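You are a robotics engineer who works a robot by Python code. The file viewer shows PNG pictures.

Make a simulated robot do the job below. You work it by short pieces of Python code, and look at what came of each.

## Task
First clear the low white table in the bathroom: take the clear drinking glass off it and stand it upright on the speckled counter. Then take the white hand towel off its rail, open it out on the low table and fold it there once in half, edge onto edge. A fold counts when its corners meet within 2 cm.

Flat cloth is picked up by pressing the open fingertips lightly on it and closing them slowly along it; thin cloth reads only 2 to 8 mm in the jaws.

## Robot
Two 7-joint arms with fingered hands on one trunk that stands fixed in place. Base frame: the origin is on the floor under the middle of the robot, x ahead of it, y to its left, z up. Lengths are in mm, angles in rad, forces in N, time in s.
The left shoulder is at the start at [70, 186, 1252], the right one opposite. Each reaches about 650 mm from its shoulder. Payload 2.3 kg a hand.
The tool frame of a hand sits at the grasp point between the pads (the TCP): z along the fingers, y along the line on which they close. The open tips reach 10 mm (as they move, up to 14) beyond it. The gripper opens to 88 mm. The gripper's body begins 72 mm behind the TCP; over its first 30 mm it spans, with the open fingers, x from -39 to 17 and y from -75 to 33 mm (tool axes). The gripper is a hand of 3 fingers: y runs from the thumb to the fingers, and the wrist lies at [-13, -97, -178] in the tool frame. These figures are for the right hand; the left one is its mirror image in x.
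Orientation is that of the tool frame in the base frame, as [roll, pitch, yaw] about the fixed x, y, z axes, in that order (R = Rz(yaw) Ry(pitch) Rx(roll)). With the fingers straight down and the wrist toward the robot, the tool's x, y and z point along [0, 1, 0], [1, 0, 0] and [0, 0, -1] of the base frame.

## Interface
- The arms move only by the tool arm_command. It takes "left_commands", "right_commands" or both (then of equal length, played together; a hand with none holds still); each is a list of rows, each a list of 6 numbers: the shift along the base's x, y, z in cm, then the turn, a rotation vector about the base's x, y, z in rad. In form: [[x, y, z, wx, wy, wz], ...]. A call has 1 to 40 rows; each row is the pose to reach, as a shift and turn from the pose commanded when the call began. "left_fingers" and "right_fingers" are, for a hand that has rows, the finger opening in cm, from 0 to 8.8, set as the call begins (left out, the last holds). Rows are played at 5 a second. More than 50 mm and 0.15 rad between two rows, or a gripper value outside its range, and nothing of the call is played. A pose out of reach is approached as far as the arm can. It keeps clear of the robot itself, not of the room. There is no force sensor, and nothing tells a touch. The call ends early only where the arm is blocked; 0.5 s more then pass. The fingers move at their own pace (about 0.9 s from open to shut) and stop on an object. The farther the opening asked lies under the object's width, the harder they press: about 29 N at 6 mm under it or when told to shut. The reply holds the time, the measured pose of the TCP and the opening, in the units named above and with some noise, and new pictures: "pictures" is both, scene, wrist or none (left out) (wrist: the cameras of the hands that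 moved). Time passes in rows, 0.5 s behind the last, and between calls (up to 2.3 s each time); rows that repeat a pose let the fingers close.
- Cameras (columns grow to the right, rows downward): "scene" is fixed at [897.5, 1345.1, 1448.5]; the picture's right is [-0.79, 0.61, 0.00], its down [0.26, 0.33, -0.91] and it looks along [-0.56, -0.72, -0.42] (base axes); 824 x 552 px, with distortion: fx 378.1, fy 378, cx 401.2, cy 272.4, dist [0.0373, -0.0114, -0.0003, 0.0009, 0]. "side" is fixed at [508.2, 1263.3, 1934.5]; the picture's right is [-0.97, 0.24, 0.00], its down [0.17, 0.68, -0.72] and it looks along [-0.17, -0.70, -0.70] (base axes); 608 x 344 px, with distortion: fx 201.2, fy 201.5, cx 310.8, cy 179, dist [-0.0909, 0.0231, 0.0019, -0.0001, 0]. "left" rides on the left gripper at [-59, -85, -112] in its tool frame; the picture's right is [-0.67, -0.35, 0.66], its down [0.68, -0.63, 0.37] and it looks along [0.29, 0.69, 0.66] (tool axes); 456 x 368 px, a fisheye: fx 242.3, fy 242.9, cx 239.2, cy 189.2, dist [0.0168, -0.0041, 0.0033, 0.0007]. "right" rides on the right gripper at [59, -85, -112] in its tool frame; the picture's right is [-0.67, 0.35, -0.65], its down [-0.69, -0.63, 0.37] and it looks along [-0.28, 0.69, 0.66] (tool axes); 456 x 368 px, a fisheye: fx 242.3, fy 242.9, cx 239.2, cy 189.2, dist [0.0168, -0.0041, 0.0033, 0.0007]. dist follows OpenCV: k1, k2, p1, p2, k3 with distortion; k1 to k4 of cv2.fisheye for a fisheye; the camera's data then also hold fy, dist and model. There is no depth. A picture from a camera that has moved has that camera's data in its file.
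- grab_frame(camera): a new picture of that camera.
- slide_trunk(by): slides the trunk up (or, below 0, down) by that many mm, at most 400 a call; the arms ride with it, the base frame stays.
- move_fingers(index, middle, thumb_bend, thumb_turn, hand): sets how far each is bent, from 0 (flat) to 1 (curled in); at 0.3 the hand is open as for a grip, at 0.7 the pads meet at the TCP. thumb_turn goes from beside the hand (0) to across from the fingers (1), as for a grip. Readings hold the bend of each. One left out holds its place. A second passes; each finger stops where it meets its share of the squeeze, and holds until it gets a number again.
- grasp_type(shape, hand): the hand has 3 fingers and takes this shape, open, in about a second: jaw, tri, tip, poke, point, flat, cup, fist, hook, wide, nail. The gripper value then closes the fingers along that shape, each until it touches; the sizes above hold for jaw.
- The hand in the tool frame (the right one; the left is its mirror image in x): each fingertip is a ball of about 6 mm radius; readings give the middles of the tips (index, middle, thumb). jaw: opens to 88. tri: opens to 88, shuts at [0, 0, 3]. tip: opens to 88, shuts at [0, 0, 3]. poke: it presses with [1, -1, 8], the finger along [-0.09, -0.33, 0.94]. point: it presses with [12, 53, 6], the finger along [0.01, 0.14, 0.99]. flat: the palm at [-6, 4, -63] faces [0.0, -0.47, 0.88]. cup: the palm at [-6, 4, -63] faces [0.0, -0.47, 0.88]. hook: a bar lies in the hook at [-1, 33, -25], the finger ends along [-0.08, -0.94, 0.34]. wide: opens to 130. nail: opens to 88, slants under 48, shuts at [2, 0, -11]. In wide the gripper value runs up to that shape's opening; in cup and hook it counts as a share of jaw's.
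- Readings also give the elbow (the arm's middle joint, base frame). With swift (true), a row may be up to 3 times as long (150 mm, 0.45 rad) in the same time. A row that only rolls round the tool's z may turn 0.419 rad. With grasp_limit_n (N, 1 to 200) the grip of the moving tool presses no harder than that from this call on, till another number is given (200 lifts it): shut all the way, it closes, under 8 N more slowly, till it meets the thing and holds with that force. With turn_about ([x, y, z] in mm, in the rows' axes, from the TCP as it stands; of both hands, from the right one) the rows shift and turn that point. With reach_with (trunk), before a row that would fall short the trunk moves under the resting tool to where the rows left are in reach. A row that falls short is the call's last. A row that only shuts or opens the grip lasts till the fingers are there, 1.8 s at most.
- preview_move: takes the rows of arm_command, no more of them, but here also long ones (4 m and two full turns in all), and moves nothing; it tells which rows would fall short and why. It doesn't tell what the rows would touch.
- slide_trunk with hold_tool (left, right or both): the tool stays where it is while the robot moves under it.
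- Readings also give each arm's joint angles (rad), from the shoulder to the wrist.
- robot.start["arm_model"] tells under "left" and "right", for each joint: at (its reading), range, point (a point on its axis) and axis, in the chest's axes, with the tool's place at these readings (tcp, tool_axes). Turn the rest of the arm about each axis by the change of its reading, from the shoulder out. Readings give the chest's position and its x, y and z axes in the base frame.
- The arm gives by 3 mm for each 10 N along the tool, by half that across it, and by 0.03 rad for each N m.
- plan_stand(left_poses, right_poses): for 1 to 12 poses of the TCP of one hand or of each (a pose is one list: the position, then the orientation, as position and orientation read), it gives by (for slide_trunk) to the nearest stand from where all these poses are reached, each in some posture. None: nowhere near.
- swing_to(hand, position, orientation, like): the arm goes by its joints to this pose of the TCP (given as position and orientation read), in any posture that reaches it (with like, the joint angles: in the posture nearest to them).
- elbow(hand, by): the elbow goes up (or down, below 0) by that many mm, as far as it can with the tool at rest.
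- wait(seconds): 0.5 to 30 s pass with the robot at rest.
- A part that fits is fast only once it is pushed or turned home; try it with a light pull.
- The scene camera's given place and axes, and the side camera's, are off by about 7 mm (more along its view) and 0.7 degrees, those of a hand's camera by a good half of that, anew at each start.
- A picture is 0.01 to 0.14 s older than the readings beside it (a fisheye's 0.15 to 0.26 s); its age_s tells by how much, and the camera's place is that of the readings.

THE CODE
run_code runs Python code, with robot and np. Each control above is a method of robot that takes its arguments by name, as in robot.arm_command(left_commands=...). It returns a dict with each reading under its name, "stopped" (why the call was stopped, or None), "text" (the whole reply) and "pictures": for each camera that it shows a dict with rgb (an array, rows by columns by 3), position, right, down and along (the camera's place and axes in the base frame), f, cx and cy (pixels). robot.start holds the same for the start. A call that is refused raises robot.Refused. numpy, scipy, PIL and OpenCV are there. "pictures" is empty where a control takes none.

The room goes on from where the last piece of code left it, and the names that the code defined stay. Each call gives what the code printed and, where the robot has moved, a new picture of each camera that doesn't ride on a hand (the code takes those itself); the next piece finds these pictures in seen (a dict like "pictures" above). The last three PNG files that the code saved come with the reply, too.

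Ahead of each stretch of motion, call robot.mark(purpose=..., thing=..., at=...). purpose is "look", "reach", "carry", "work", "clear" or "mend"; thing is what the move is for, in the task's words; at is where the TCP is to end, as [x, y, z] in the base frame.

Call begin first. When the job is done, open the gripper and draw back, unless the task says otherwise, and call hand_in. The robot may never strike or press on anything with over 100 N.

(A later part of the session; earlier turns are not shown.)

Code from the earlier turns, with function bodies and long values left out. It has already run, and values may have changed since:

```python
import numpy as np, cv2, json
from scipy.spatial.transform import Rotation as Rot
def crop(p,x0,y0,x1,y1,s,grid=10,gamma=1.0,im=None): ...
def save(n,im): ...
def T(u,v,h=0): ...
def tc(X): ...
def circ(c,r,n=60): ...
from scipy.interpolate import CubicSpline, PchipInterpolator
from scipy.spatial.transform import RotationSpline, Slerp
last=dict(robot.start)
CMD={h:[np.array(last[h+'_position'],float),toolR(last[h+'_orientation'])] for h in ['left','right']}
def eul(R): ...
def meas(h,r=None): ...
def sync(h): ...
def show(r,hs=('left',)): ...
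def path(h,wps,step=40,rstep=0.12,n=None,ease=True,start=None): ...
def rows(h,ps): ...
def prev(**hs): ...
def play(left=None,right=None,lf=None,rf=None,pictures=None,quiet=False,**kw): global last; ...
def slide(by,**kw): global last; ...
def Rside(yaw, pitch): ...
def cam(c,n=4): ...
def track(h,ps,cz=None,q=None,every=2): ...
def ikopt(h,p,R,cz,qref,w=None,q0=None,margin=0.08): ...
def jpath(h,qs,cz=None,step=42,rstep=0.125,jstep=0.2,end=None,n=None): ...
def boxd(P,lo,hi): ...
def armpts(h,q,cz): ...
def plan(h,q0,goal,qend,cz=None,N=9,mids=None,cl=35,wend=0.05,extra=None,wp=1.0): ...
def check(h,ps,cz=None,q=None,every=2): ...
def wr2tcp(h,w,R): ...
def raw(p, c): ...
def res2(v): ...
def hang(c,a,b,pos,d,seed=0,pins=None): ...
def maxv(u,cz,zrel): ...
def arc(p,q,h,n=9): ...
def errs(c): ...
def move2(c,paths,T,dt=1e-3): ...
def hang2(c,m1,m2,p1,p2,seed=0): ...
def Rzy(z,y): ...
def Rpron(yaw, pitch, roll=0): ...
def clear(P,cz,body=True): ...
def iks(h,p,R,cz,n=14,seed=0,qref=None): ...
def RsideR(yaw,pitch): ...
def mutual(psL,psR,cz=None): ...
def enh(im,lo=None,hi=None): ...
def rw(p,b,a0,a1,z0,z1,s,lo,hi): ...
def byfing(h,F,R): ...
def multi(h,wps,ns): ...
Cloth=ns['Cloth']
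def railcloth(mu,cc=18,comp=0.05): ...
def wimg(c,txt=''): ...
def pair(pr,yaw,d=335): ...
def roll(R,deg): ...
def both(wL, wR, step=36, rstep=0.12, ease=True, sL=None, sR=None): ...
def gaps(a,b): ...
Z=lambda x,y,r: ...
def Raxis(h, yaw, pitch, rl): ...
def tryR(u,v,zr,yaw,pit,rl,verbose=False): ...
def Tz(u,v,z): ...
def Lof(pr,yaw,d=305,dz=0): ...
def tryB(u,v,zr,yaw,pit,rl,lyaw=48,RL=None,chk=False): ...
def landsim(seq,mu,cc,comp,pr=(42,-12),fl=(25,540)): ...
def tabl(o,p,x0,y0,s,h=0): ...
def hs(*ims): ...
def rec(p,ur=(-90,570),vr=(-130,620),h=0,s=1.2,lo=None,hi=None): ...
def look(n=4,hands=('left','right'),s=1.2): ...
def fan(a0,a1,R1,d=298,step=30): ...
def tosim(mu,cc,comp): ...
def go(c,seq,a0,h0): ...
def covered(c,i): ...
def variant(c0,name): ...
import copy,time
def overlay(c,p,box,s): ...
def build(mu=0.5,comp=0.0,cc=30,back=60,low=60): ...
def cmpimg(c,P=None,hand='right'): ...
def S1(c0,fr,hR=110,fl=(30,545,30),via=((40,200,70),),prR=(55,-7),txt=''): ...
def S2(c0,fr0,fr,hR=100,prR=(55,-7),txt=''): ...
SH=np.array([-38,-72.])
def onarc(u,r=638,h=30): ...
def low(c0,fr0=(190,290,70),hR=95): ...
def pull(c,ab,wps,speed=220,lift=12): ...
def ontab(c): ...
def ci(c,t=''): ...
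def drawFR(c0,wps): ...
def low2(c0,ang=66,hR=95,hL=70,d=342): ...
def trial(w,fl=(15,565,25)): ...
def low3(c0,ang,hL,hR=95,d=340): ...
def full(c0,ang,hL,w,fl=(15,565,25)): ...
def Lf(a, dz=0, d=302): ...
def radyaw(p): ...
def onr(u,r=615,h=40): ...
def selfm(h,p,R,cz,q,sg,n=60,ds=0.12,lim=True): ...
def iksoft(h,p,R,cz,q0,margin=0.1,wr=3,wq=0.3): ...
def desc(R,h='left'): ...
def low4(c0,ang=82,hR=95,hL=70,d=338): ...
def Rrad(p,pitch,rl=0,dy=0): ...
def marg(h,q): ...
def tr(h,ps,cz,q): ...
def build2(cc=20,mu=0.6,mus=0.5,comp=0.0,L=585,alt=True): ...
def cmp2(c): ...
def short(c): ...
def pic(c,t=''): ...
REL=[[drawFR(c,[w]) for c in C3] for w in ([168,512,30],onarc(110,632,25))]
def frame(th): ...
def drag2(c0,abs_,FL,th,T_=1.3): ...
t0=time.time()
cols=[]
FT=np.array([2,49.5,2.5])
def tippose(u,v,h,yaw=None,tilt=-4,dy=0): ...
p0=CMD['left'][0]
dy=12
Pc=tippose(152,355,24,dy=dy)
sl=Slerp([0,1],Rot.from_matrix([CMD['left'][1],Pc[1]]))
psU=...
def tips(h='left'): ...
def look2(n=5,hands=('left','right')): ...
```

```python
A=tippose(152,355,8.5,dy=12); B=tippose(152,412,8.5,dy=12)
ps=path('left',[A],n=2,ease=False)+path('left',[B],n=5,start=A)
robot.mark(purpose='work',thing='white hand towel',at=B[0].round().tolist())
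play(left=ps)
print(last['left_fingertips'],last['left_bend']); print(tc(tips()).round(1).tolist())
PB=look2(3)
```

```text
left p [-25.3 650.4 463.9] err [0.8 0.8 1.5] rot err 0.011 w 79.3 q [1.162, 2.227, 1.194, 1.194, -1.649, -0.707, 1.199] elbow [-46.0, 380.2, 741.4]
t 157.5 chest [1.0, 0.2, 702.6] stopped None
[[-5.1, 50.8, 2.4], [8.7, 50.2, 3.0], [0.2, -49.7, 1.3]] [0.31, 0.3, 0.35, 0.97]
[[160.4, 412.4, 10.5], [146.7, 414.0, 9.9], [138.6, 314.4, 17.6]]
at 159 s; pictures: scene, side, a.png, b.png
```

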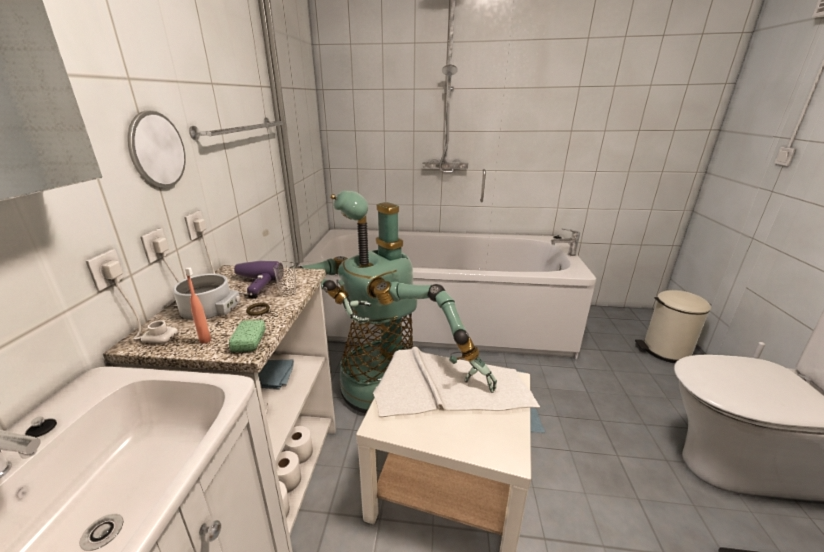

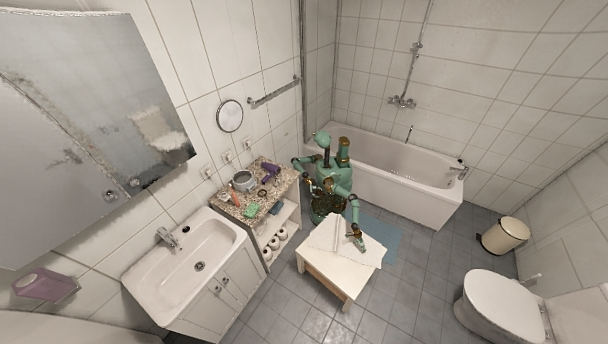

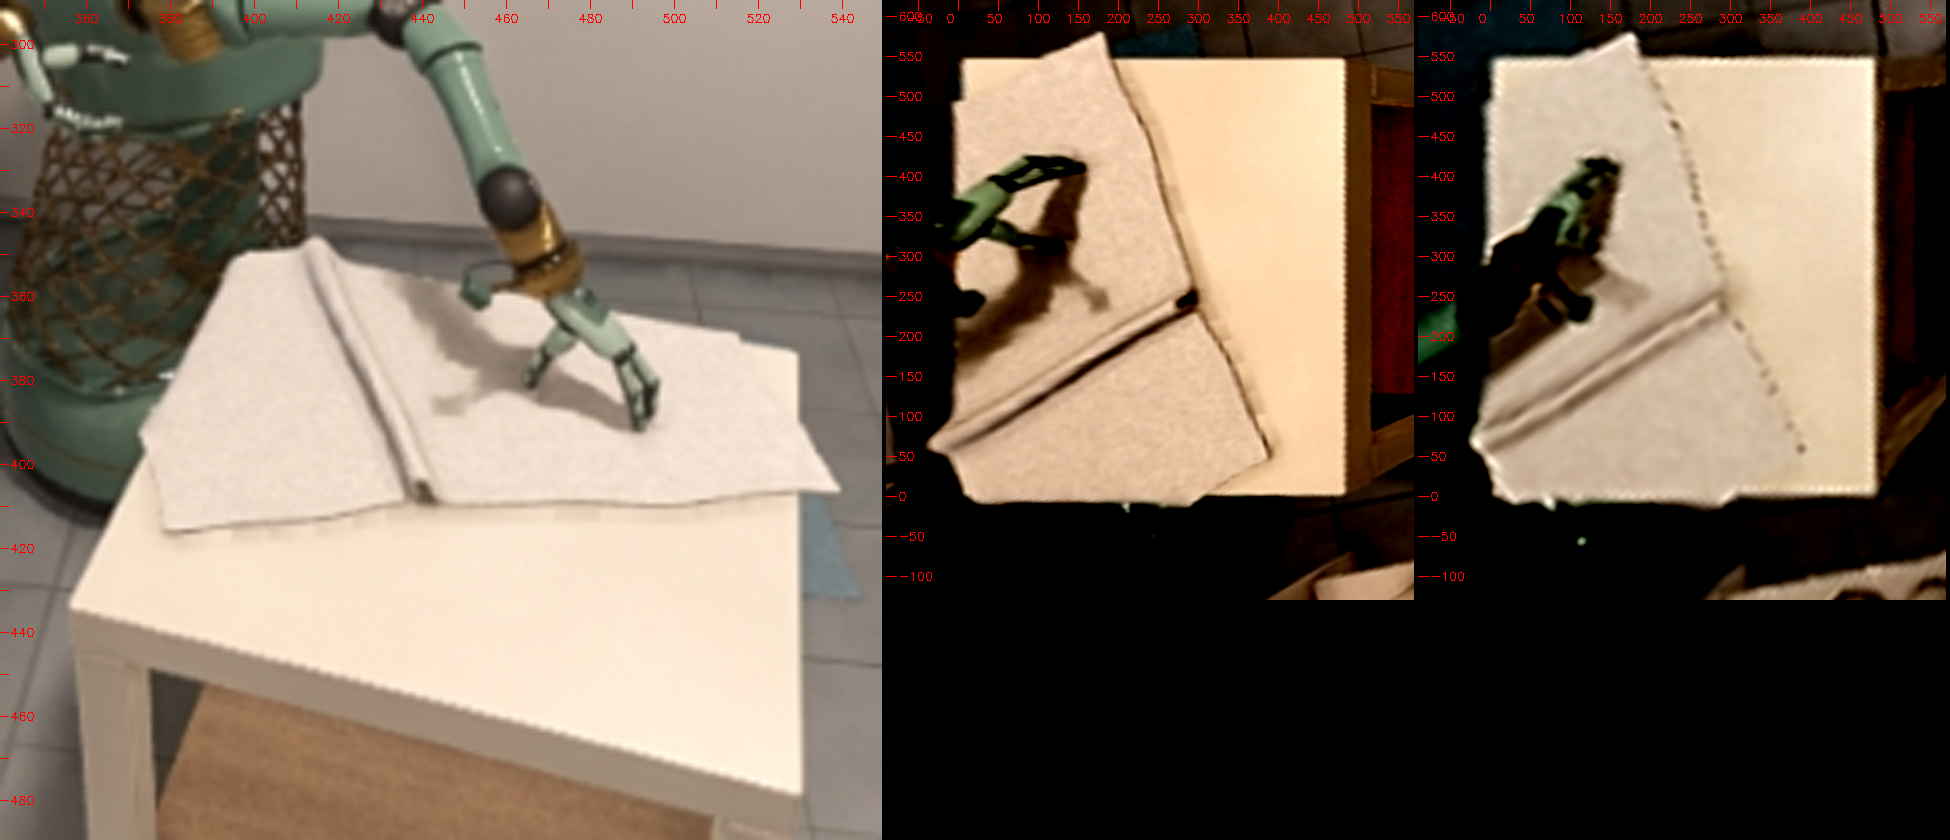

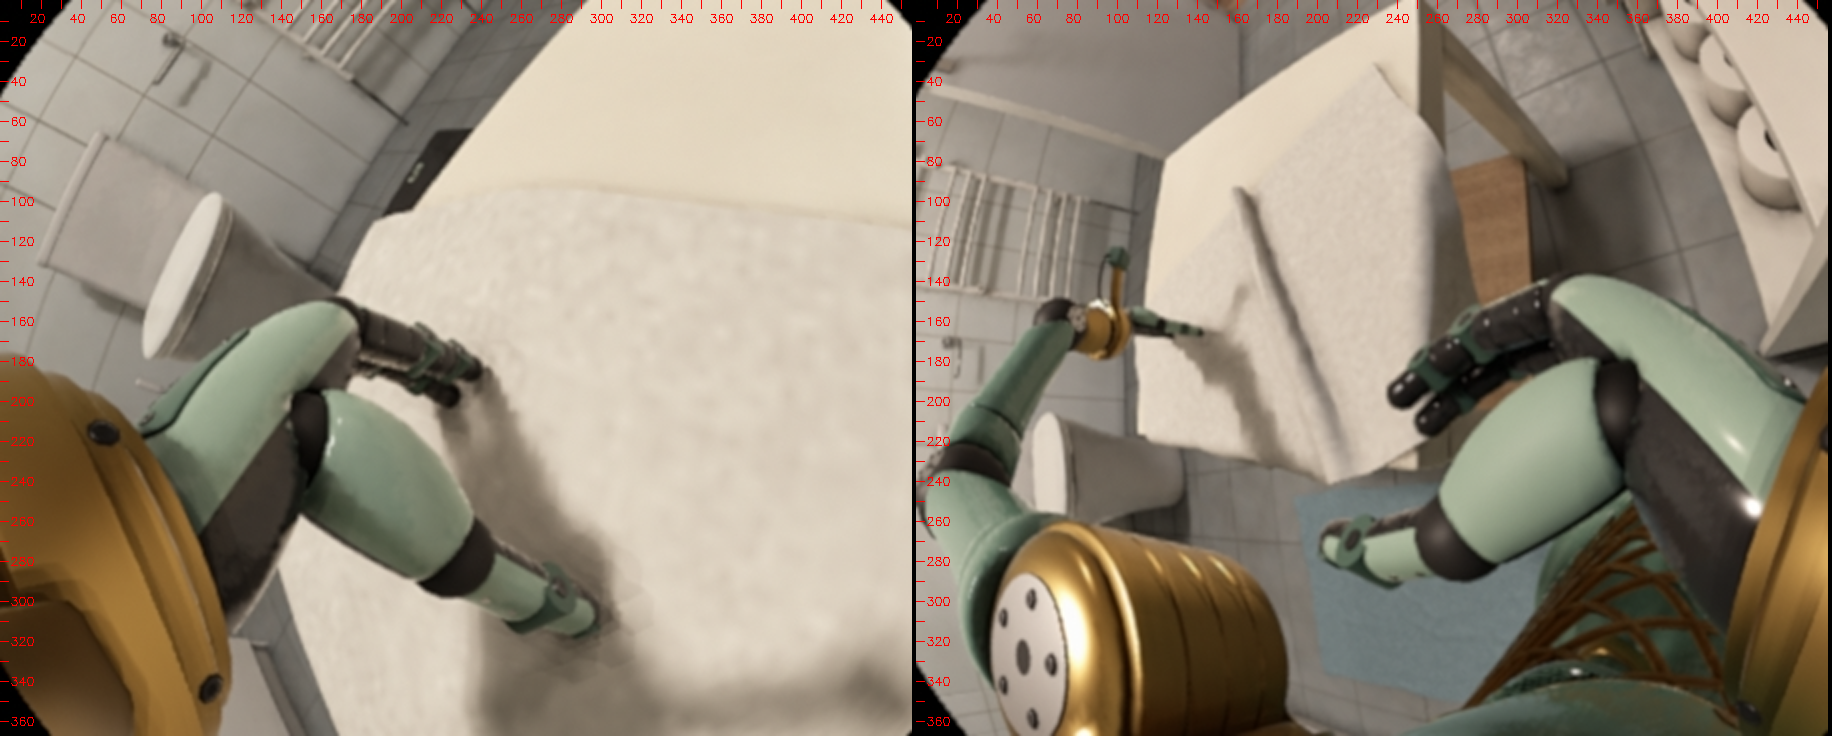

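```python
MF=np.array([8.7,50.2,3.0])
def Rtilt(psi,tau=0,beta=0):
    # closing line heading psi (world), hand leaned about it by tau (handshake side), thumb raised by beta
    R=Rside(psi-90,90-tau); ax=np.array([np.cos(np.radians(psi-90)),np.sin(np.radians(psi-90)),0])
    return Rot.from_rotvec(-np.radians(beta)*ax).as_matrix()@R
def midpose(u,v,h,dpsi,tau,beta):
    x=T(u,v,h); R=Rtilt(radyaw(x)+dpsi,tau,beta); return (x-R@MF,R)
def pathpt(h,wps,pt,n=None,step=18,start=None,ease=True):
    # like path, but the tool point pt follows the smooth curve
    st=start or tuple(CMD[h]); ps=path(h,[(p+R@pt,R) for p,R in wps],step=step,rstep=0.06,n=n,start=(st[0]+st[1]@pt,st[1]),ease=ease)
    return [(p-R@pt,R) for p,R in ps]
m0=tc(CMD['left'][0]+CMD['left'][1]@MF); print(m0, desc(CMD['left'][1]))
W=[midpose(160,447,8.3,14,6,3.5),midpose(195,456,8.3,19,13,3),midpose(235,449,8.3,24,20,2.5)]
psS=pathpt('left',W,MF,step=17); W2=[midpose(292,428,8.3,31,31,2)]; psS2=pathpt('left',W2,MF,start=W[-1])
TH=np.array([0.2,-49.7,1.3]); IX=np.array([-5,49.5,2.6])
for p,R in (psS+psS2)[::2]: print(tc(p+R@MF).round(1),tc(p+R@IX)[2].round(1),tc(p+R@TH)[2].round(1))
track('left',psS+psS2,every=4); r=prev(left=psS+psS2)
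if 'every row is in reach' in r['text']:
    robot.mark(purpose='work',thing='white hand towel',at=psS[-1][0].round().tolist())
    play(left=psS); print(tc(tips()).round(1).tolist()); PB=look2(3)
```

```text
[145.5 413.8   8. ] axis yaw 106 pitch 65 | z yaw -65 pitch 86 | y yaw 115 up -4
[146.9 421.3   8. ] 8.7 16.7
[160.7 447.9   8.3] 10.2 17.0
[188.5 455.8   8.3] 11.5 17.0
[218.9 453.8   8.3] 12.8 17.1
[235.  449.    8.3] 13.4 17.2
[258.8 440.2   8.3] 14.4 17.3
[286.5 430.    8.3] 15.5 17.6
1 [-29. 657. 463.] [1.22, 2.2, 1.16, 1.1, -1.6, -0.71, 1.12] e 0 0.00 elb [-43. 384. 734.] wr [ -7. 574. 646.] d 399
5 [-12. 711. 464.] [1.62, 1.99, 1.02, 0.53, -1.4, -0.72, 0.8] e 0 0.00 elb [ -4. 403. 687.] wr [-12. 610. 640.] d 437
9 [ 30. 732. 464.] [1.9, 1.88, 0.86, 0.36, -1.38, -0.67, 0.79] e 0 0.00 elb [ 25. 409. 671.] wr [ 14. 618. 631.] d 441
13 [ 83. 746. 465.] [1.94, 1.86, 0.77, 0.48, -1.42, -0.51, 1.07] e 0 0.00 elb [ 31. 410. 670.] wr [ 47. 615. 616.] d 438
14 [ 89. 747. 465.] [1.96, 1.85, 0.74, 0.48, -1.42, -0.5, 1.09] e 0 0.00 elb [ 32. 410. 669.] wr [ 51. 615. 614.] d 438
every row is in reach
left fingertips at the last pose, as now bent (base frame): [[68.0, 791.0, 464.0], [58.0, 786.0, 455.0], [117.0, 705.0, 465.0]]
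left p [ 27.7 734.4 465.6] err [-2.4  2.6  1.3] rot err 0.014 w 82.0 q [1.773, 1.894, 0.901, 0.433, -1.353, -0.641, 0.857] elbow [16.9, 407.8, 676.4]
t 161.4 chest [0.8, 1.7, 702.9] stopped None
[[247.6, 451.2, 15.9], [235.0, 452.7, 10.3], [235.5, 352.6, 17.8]]
at 168 s; pictures: scene, side, a.png, b.png
```

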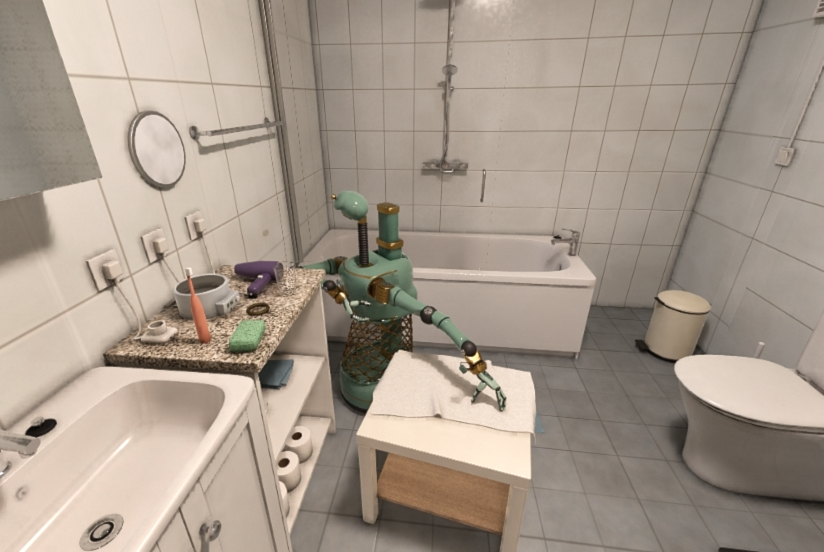

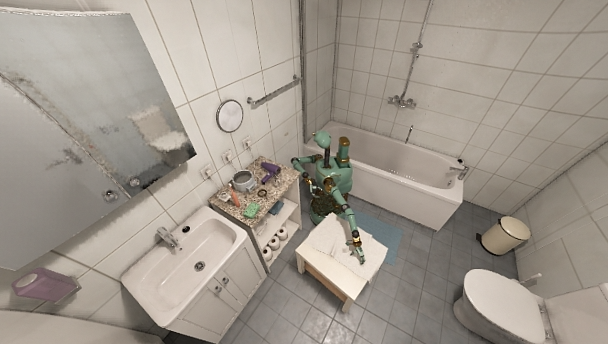

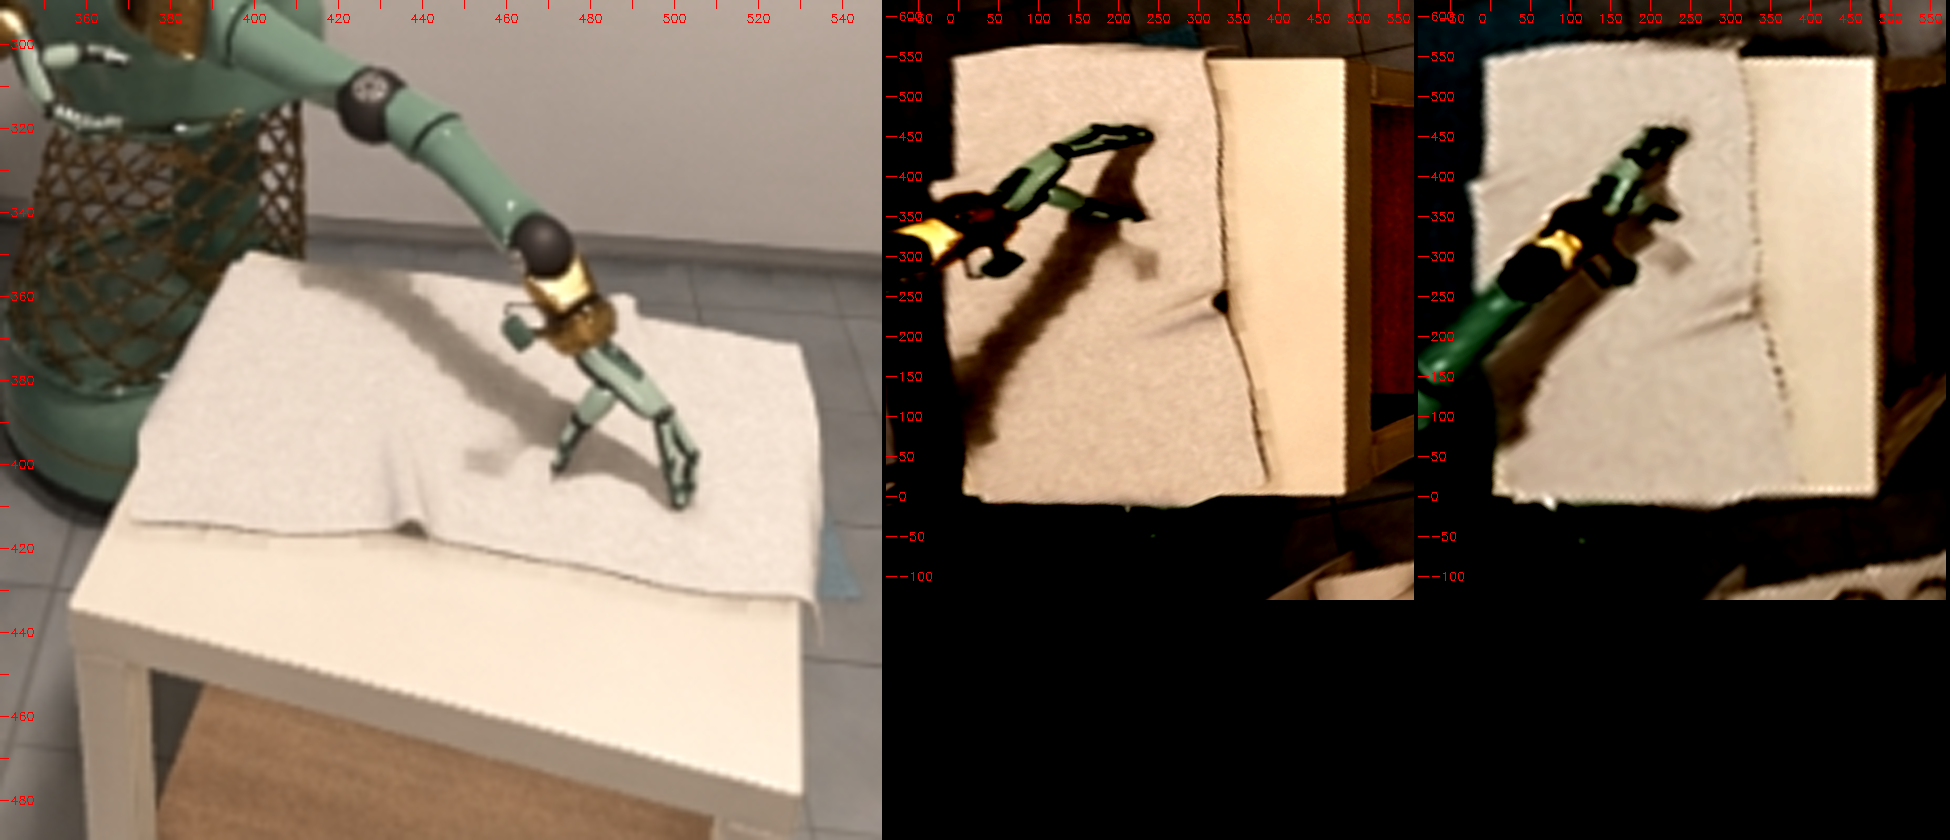

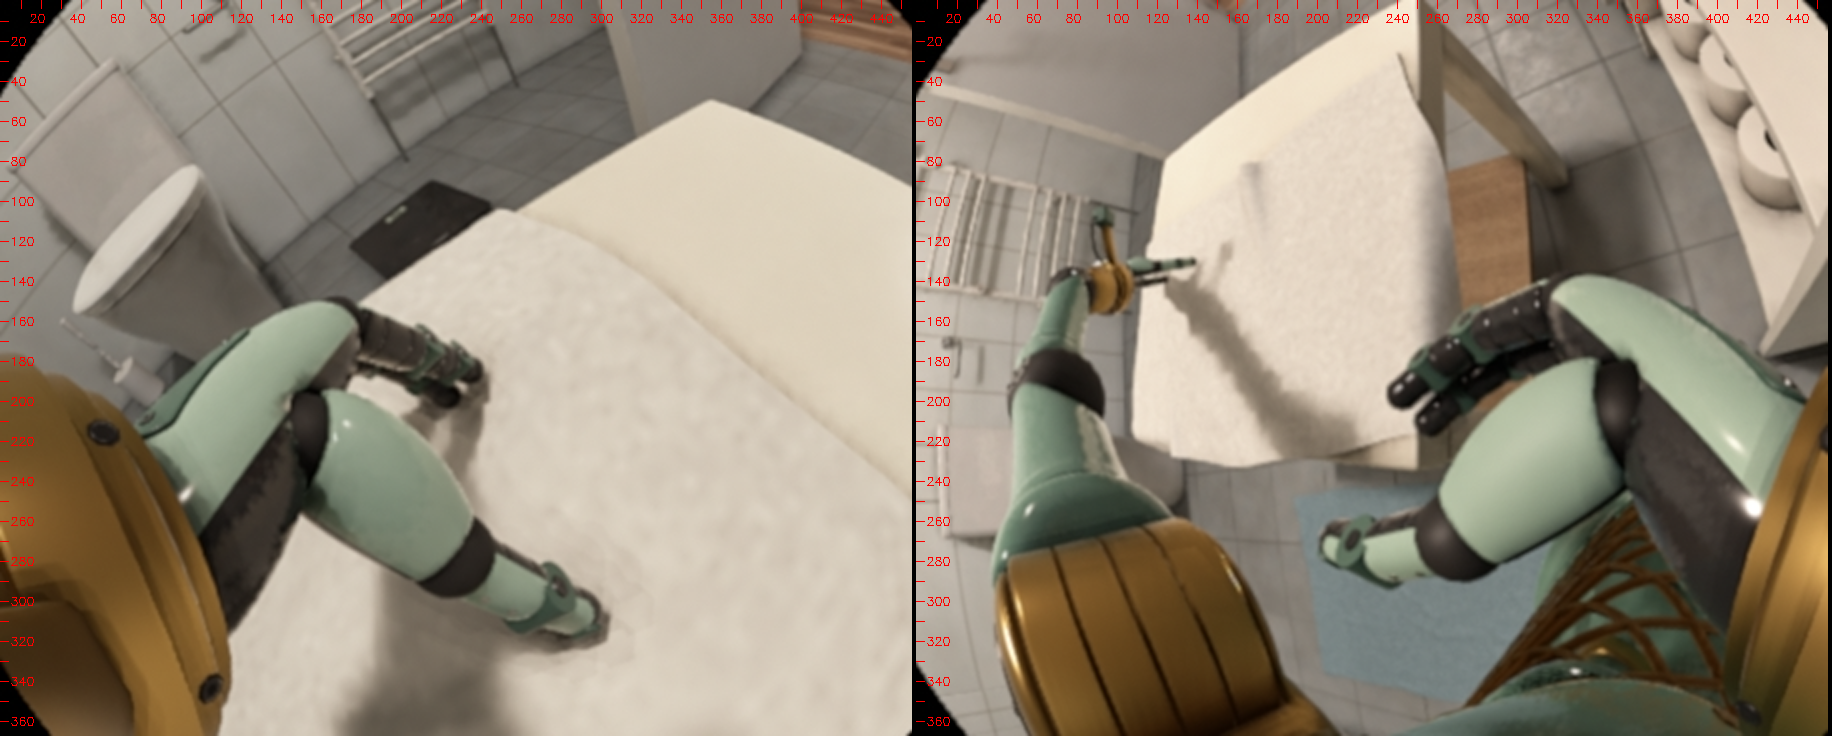

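```python
PB={c:cam(c,8) for c in ('scene','side','left','right')}
save('a.png',hs(rec(PB['scene'],s=1.25,h=4,lo=120,hi=250),rec(PB['side'],s=1.25,h=4,lo=120,hi=250)))
save('b.png',hs(crop(PB['right'],95,10,295,250,4),crop(PB['side'],295,205,400,290,11.2)))
```

```text
at 187 s; pictures: a.png, b.png
```

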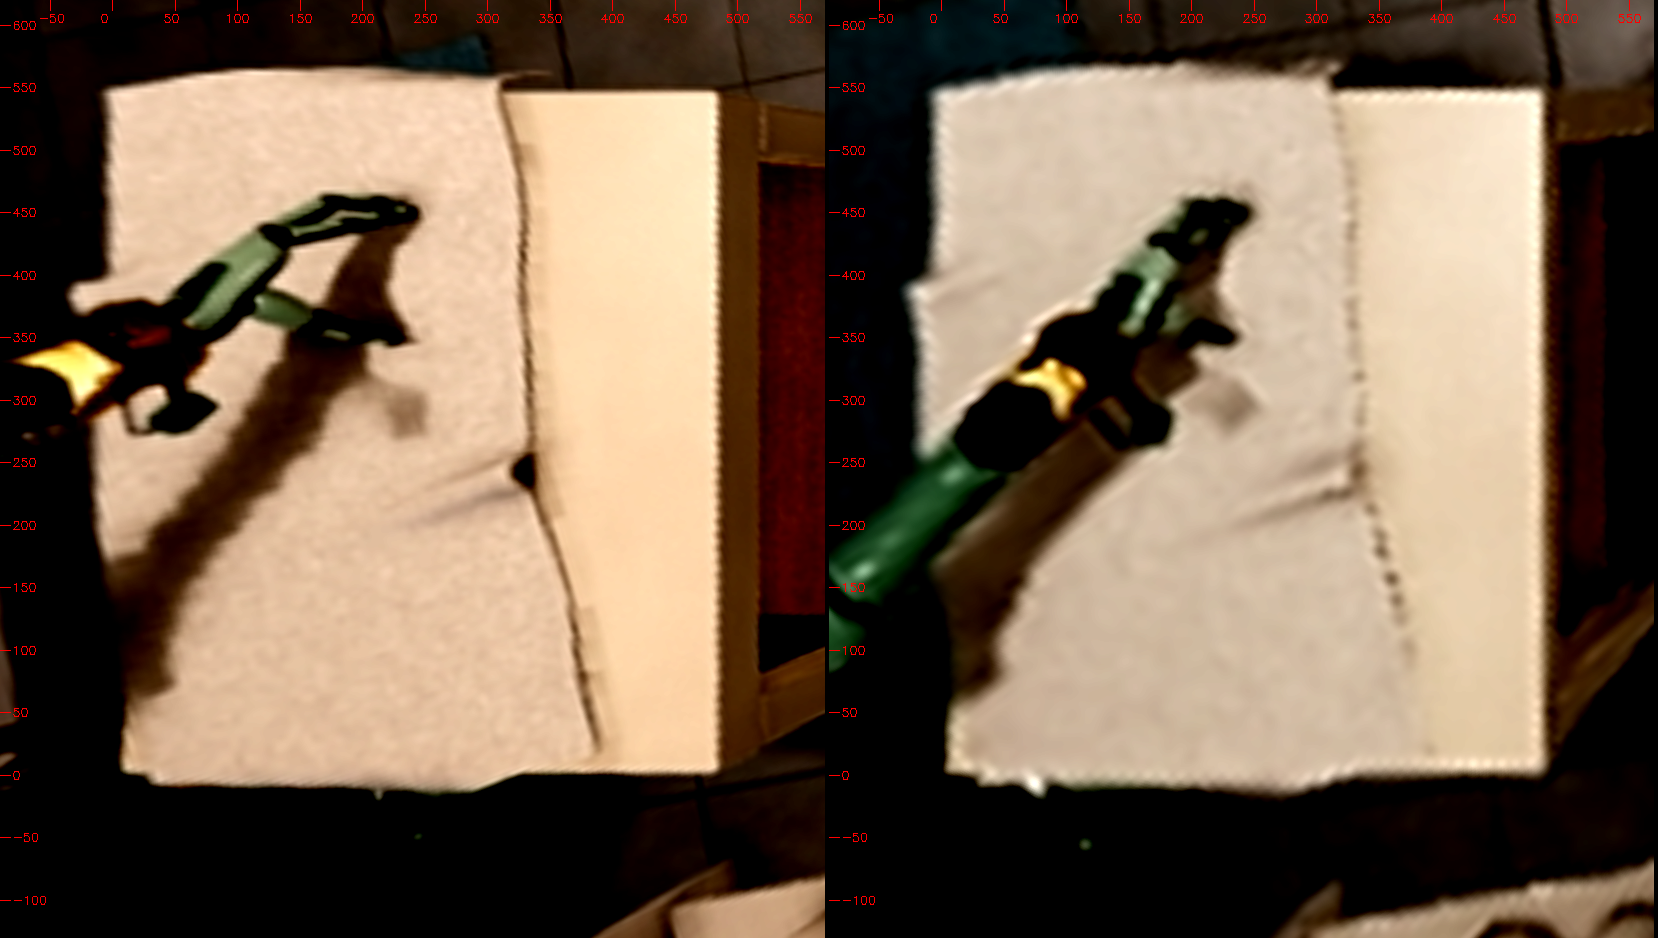

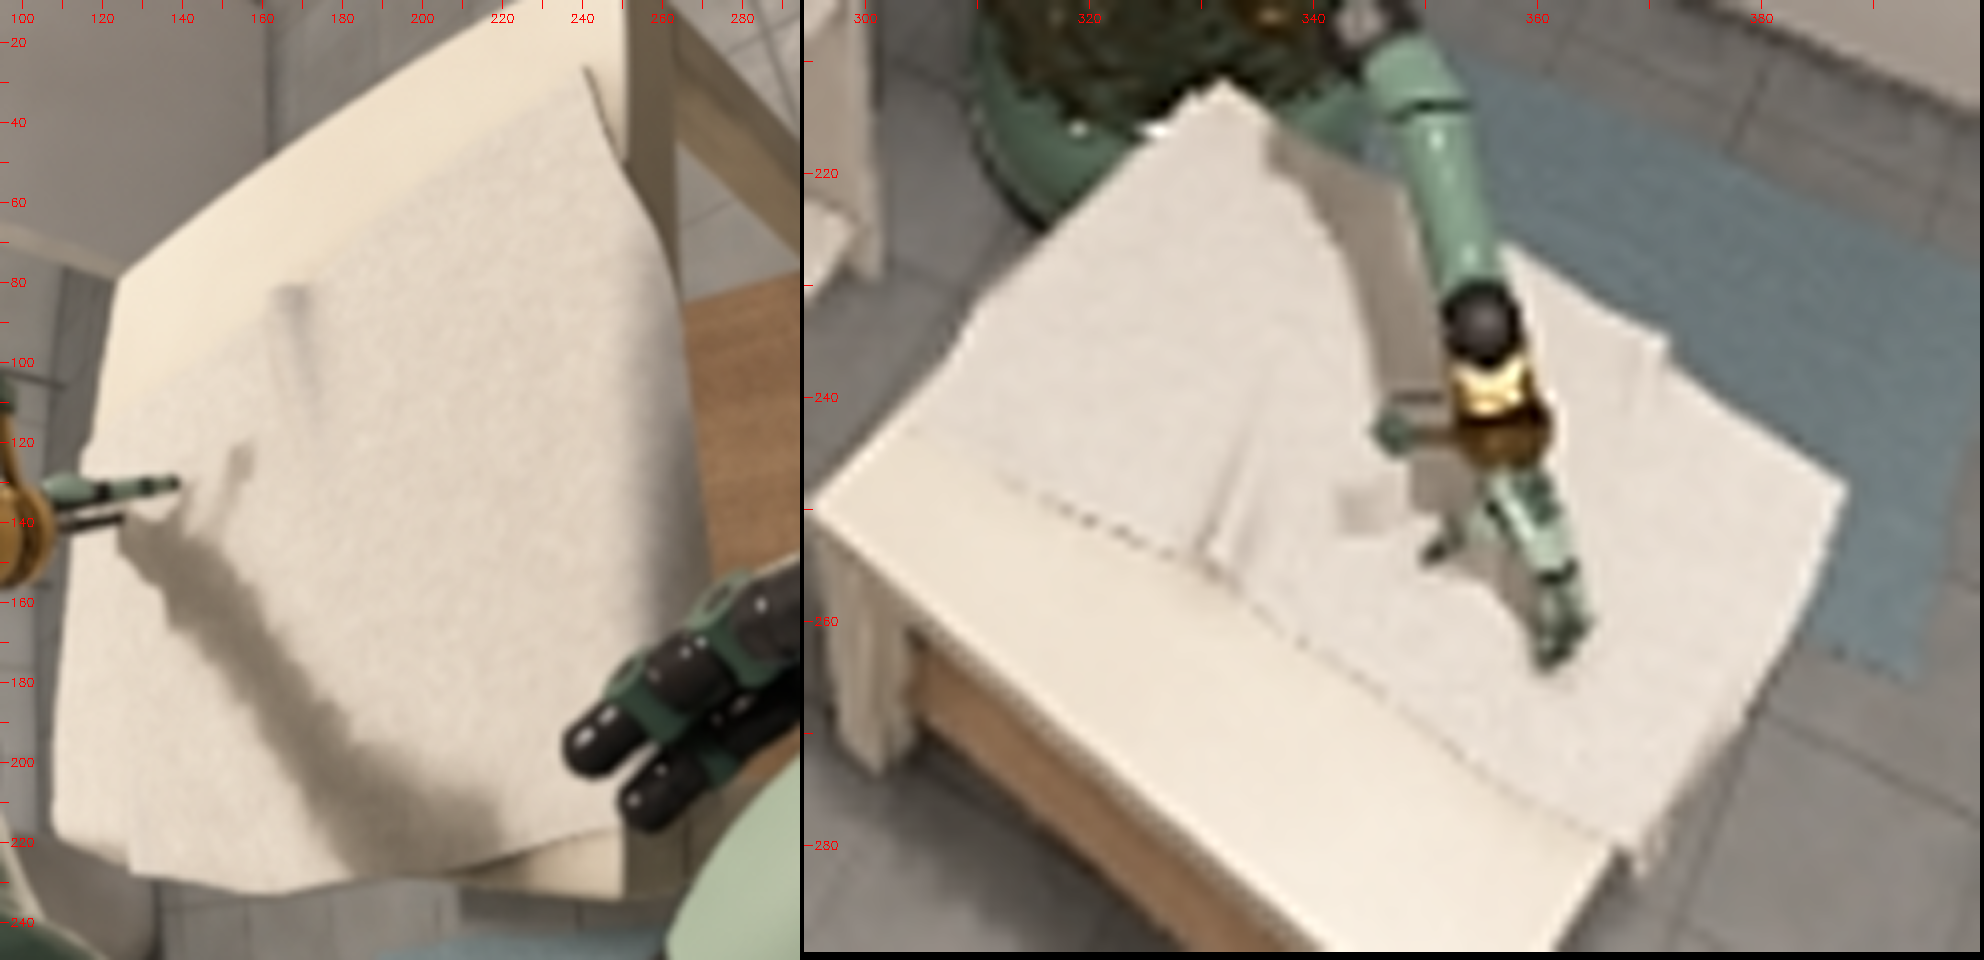

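```python
src=open('clothsim.py').read()
src2=src.replace("if s.comp: g=np.where(g<0,g*s.comp,g)","g=g*np.where(l>s.h*1.1,s.sh,s.st)").replace("s.tcm=s.m[s.tr].mean(1);","s.sh=1.0; s.st=1.0; s.tcm=s.m[s.tr].mean(1);")
exec(src2)
def build3(cc=18,mu=0.7,mus=0.5,sh=1,st=1,L=590,alt=True):
    c=Cloth(355,L,13,21,c=cc,mu=mu,mus=mus,alt=alt); c.drag=4; c.sh=sh; c.st=st
    th=np.radians(114.5); eb=np.array([np.cos(th),np.sin(th),0]); ea=np.array([np.sin(th),-np.cos(th),0]); NR=np.array([392,48,2.])
    hb=L/20; j=np.round(c.m[:,1]/hb).astype(int); b=np.where(j<=7,j*hb,np.where(j==8,7*hb+hb*0.55,j*hb-0.9*hb)); z=np.where(j==8,hb*0.83,0)
    c.x=NR+np.outer(c.m[:,0]-355,ea)+np.outer(b,eb)+np.outer(z,[0,0,1.])
    fx=np.where((j<=6)&(c.x[:,1]>20)&(c.x[:,0]>20))[0]; i=c.near(266,443); c.grab(np.r_[i,fx]); s=c.x[i].copy()
    move2(c,[[[147,414,2]]]+[[c.x[k].copy()] for k in fx],0.6); c.grab(i); c.run(0.2)
    move2(c,[[[160,447,2],[195,456,2],[235,451,2]]],1.6); c.run(0.2); return c
t0=time.time(); C4={}
for key in [(18,1,1),(18,0.02,1),(18,0.005,1),(18,0.05,0.05),(18,0.015,0.015),(14,0.008,1)]:
    C4[key]=c=build3(cc=key[0],sh=key[1],st=key[2]); print(key,c.x[c.I[-1,[0,4,8,12,15,18,20]]].round().tolist(),c.x[c.corners()[[0,2]]].round().tolist())
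print(time.time()-t0); save('a.png',hs(*[c.img(sc=0.48,txt=str(k)) for k,c in C4.items()]))
```

```text
(18, 1, 1) [[403.0, 35.0, 2.0], [380.0, 150.0, 2.0], [358.0, 266.0, 2.0], [335.0, 382.0, 2.0], [316.0, 469.0, 2.0], [297.0, 553.0, -8.0], [283.0, 559.0, -65.0]] [[61.0, -2.0, -40.0], [-12.0, 523.0, -75.0]]
(18, 0.02, 1) [[386.0, 60.0, 2.0], [344.0, 170.0, 2.0], [319.0, 286.0, 2.0], [299.0, 402.0, 2.0], [303.0, 491.0, 2.0], [221.0, 526.0, 2.0], [195.0, 553.0, -35.0]] [[69.0, -4.0, -99.0], [-11.0, 445.0, -126.0]]
(18, 0.005, 1) [[370.0, 79.0, 2.0], [323.0, 188.0, 2.0], [281.0, 298.0, 2.0], [246.0, 409.0, 2.0], [240.0, 464.0, 2.0], [182.0, 523.0, 2.0], [148.0, 552.0, -23.0]] [[69.0, -3.0, -103.0], [-8.0, 413.0, -155.0]]
(18, 0.05, 0.05) [[392.0, 46.0, 2.0], [347.0, 153.0, 2.0], [308.0, 262.0, 2.0], [254.0, 367.0, 2.0], [219.0, 448.0, 3.0], [197.0, 534.0, 2.0], [167.0, 555.0, -43.0]] [[70.0, -4.0, -104.0], [-3.0, 440.0, -169.0]]
(18, 0.015, 0.015) [[392.0, 48.0, 2.0], [343.0, 155.0, 2.0], [298.0, 260.0, 2.0], [273.0, 371.0, 2.0], [248.0, 470.0, 2.0], [181.0, 548.0, -3.0], [144.0, 558.0, -49.0]] [[70.0, -4.0, -108.0], [-2.0, 423.0, -178.0]]
(14, 0.008, 1) [[376.0, 74.0, 2.0], [333.0, 184.0, 2.0], [307.0, 299.0, 2.0], [292.0, 416.0, 2.0], [281.0, 505.0, 2.0], [194.0, 525.0, 2.0], [159.0, 554.0, -23.0]] [[67.0, -3.0, -99.0], [-4.0, 410.0, -140.0]]
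20.186971426010132
at 187 s; pictures: a.png
```

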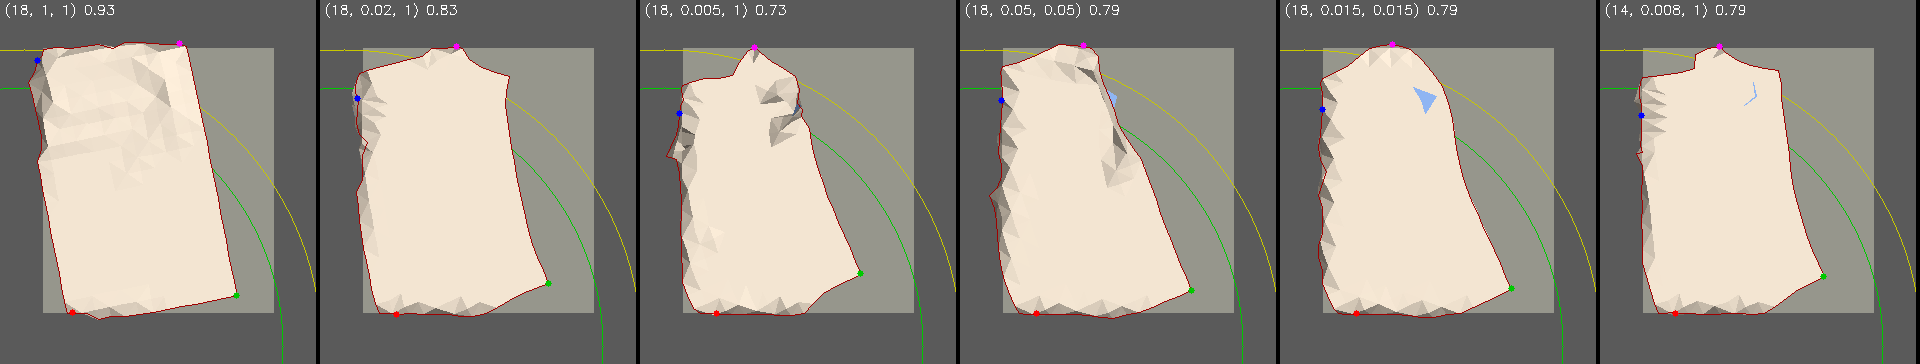

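```python
def fromedges(Le,Re,W=355,L=595,cc=18,mu=0.7,mus=0.5,sh=0.4,alt=True,nx=13,ny=21):
    c=Cloth(W,L,nx,ny,c=cc,mu=mu,mus=mus,alt=alt); c.drag=4; c.sh=sh
    Le=np.array(Le,float);Re=np.array(Re,float); l=PchipInterpolator(Le[:,0],Le[:,1:])(c.m[:,1]); r=PchipInterpolator(Re[:,0],Re[:,1:])(c.m[:,1]); t=(c.m[:,0]/W)[:,None]
    c.x=np.c_[l*(1-t)+r*t,np.full(len(t),2.)]; c.drag=300; c.run(0.05); c.drag=8; c.run(0.5); c.drag=4; return c
Re=[(0,388,15),(120,368,133),(230,340,237),(330,333,335),(450,329,452),(595,305,594)]; Le=[(0,43,-66),(220,-3,148),(450,-28,378),(595,-45,530)]
C5=[fromedges(Le,Re),fromedges(Le,Re,cc=15,mu=0.5,mus=0.5,alt=False,sh=1)]
def stroke(c0,ab,d,T_=1.0):
    c=copy.deepcopy(c0); i=c.near(*ab); c.grab(i); s=c.x[i].copy(); move2(c,[[s+[*d,0]]],T_); c.drop(0.2); return c,s
t0=time.time(); cols=[]; STK={}
for ic,c0 in enumerate(C5):
    row=[c0.img(sc=0.4)]
    for ab,d in [((325,300),(60,-15)),((325,240),(65,-20)),((325,180),(70,-20)),((325,300),(55,-35)),((325,360),(50,-30))]:
        c,s=stroke(c0,ab,d); STK[ic,ab,d]=c; row.append(c.img(sc=0.4,txt=str(ab[1])+str(d))); print(ab,d,s[:2].round().tolist(),c.x[c.corners()].round().tolist())
    cols.append(hs(*row))
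print(time.time()-t0); save('a.png',np.vstack(cols))
```

```text
(325, 300) (60, -15) [313.0, 288.0] [[28.0, -16.0, -57.0], [377.0, -2.0, -13.0], [-14.0, 530.0, -63.0], [283.0, 559.0, -39.0]]
(325, 240) (65, -20) [323.0, 230.0] [[108.0, -8.0, -85.0], [455.0, -3.0, -23.0], [1.0, 503.0, -1.0], [350.0, 560.0, -17.0]]
(325, 180) (70, -20) [332.0, 171.0] [[133.0, -3.0, -98.0], [467.0, -2.0, -14.0], [-2.0, 469.0, -40.0], [297.0, 550.0, -36.0]]
(325, 300) (55, -35) [313.0, 288.0] [[21.0, -6.0, -75.0], [367.0, -15.0, -39.0], [-5.0, 522.0, -50.0], [311.0, 552.0, -17.0]]
(325, 360) (50, -30) [304.0, 347.0] [[27.0, -4.0, -73.0], [375.0, -2.0, -25.0], [-3.0, 518.0, -62.0], [241.0, 504.0, 7.0]]
(325, 300) (60, -15) [313.0, 288.0] [[83.0, -2.0, -62.0], [434.0, -2.0, -25.0], [14.0, 531.0, 2.0], [367.0, 560.0, -23.0]]
(325, 240) (65, -20) [323.0, 230.0] [[109.0, -7.0, -84.0], [454.0, -2.0, -25.0], [2.0, 503.0, -0.0], [351.0, 562.0, -15.0]]
(325, 180) (70, -20) [332.0, 171.0] [[126.0, -7.0, -99.0], [466.0, -2.0, -24.0], [-2.0, 478.0, -21.0], [331.0, 560.0, -12.0]]
(325, 300) (55, -35) [313.0, 288.0] [[63.0, -2.0, -68.0], [414.0, -4.0, -50.0], [22.0, 529.0, 2.0], [376.0, 551.0, -9.0]]
(325, 360) (50, -30) [304.0, 347.0] [[43.0, -4.0, -57.0], [398.0, -3.0, -46.0], [47.0, 512.0, 6.0], [371.0, 550.0, -17.0]]
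9.429992914199829
at 187 s; pictures: a.png
```

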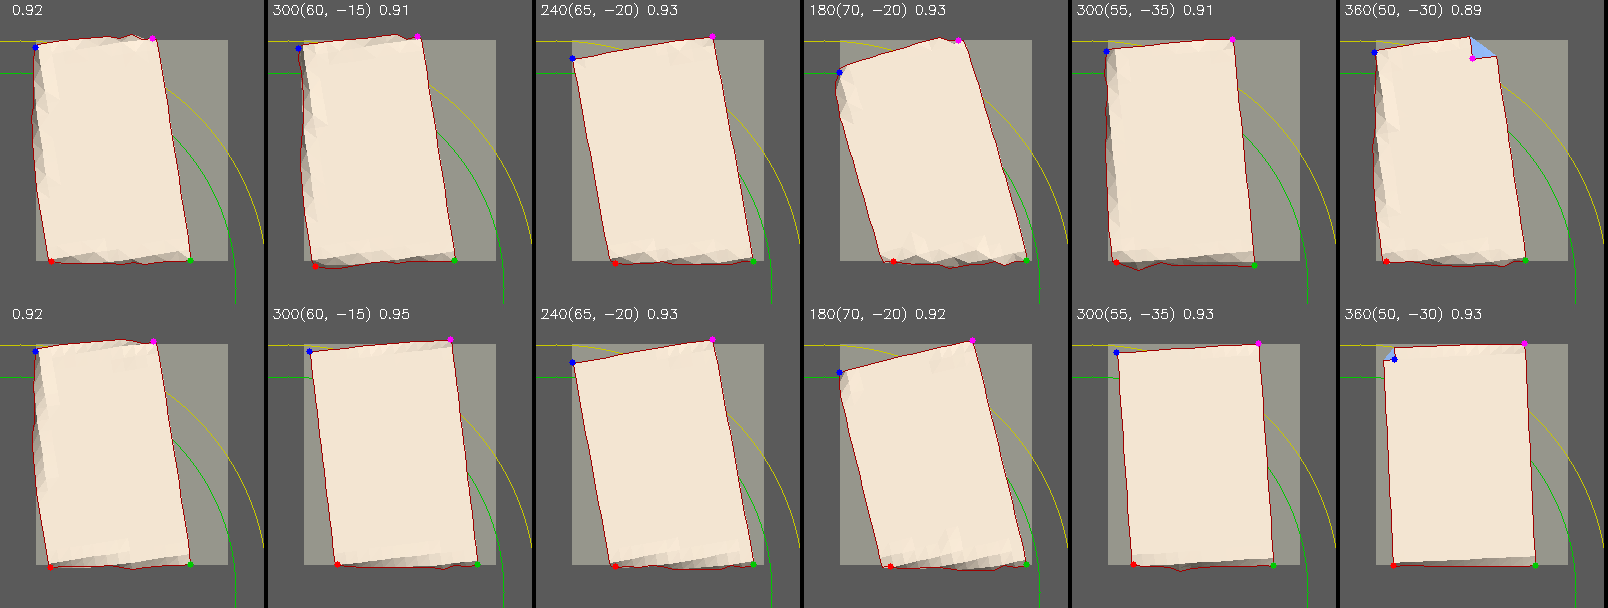

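```python
C6=[stroke(c,(325,240),(58,-2),1.3)[0] for c in C5]
for c in C6: print(c.x[c.corners()].round().tolist())
def foldFL(c0,lift,mid_h,du=0,speed=220):
    c=copy.deepcopy(c0); k=c.corners(); c.grab(k[2]); p=c.x[k[2]].copy(); lift=np.array(lift,float)
    move2(c,[[p+[0,0,25],lift]],1.0); c.run(0.2); a=c.img(sc=0.36,txt='%d %d'%(lift[2],mid_h)); NL=c.x[k[0]].copy(); n1=c.x[k[:2]].round().tolist()
    e=np.r_[NL[:2],25]; w=[lift+(e-lift)*t for t in (.25,.5,.75,1)]
    w[0][2]=(lift[2]+mid_h)/2+20; w[1][2]=mid_h; w[2][2]=mid_h*0.75; w[1][0]+=du; w[2][0]+=du*0.7; w[0][0]+=du*.7
    move2(c,[w],650/speed); c.drop(0.3); return c,np.vstack([a,c.img(sc=0.36,txt=errs(c))]),n1
t0=time.time(); cols=[]; FF={}
for ic,c0 in enumerate(C6):
    for lift,mh,du in [((-30,545,130),130,0),((-30,545,130),220,0),((-40,540,170),280,0),((-30,545,130),200,90)]:
        c,im,n1=foldFL(c0,lift,mh,du); FF[ic,mh,du]=c; cols.append(im); print(lift,mh,du,n1,c.x[c.corners()].round().tolist())
print(time.time()-t0); save('a.png',hs(*cols))
```

```text
[[108.0, -4.0, -73.0], [452.0, -0.0, -2.0], [-10.0, 513.0, -10.0], [330.0, 553.0, -40.0]]
[[112.0, 0.0, -74.0], [455.0, 0.0, -1.0], [-2.0, 505.0, -22.0], [331.0, 560.0, -35.0]]
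(-30, 545, 130) 130 0 [[81.0, -2.0, -39.0], [418.0, 54.0, 2.0]] [[94.0, -8.0, -60.0], [425.0, 65.0, 2.0], [80.0, 5.0, 26.0], [236.0, 180.0, 14.0]]
(-30, 545, 130) 220 0 [[81.0, -2.0, -39.0], [418.0, 54.0, 2.0]] [[90.0, -10.0, -60.0], [423.0, 65.0, 2.0], [101.0, 12.0, 19.0], [81.0, 327.0, 2.0]]
(-40, 540, 170) 280 0 [[79.0, -2.0, -37.0], [410.0, 80.0, 2.0]] [[86.0, -2.0, -42.0], [411.0, 88.0, 2.0], [62.0, 23.0, 34.0], [180.0, 322.0, 4.0]]
(-30, 545, 130) 200 90 [[81.0, -2.0, -39.0], [418.0, 54.0, 2.0]] [[80.0, -2.0, -39.0], [418.0, 54.0, 2.0], [81.0, -1.0, -5.0], [269.0, 182.0, 7.0]]
(-30, 545, 130) 130 0 [[60.0, -17.0, -13.0], [406.0, 60.0, 2.0]] [[78.0, -20.0, -43.0], [412.0, 72.0, 2.0], [61.0, -2.0, -19.0], [316.0, 127.0, 6.0]]
(-30, 545, 130) 220 0 [[60.0, -17.0, -13.0], [406.0, 60.0, 2.0]] [[131.0, -21.0, -98.0], [419.0, 101.0, 2.0], [53.0, -2.0, -10.0], [357.0, 175.0, 6.0]]
(-40, 540, 170) 280 0 [[51.0, -8.0, -10.0], [392.0, 85.0, 2.0]] [[134.0, -16.0, -93.0], [395.0, 142.0, 2.0], [48.0, -1.0, -5.0], [314.0, 229.0, 6.0]]
(-30, 545, 130) 200 90 [[60.0, -17.0, -13.0], [406.0, 60.0, 2.0]] [[62.0, -18.0, -18.0], [406.0, 61.0, 2.0], [60.0, -16.0, -11.0], [404.0, 65.0, 6.0]]
37.951420307159424
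at 187 s; pictures: a.png
```

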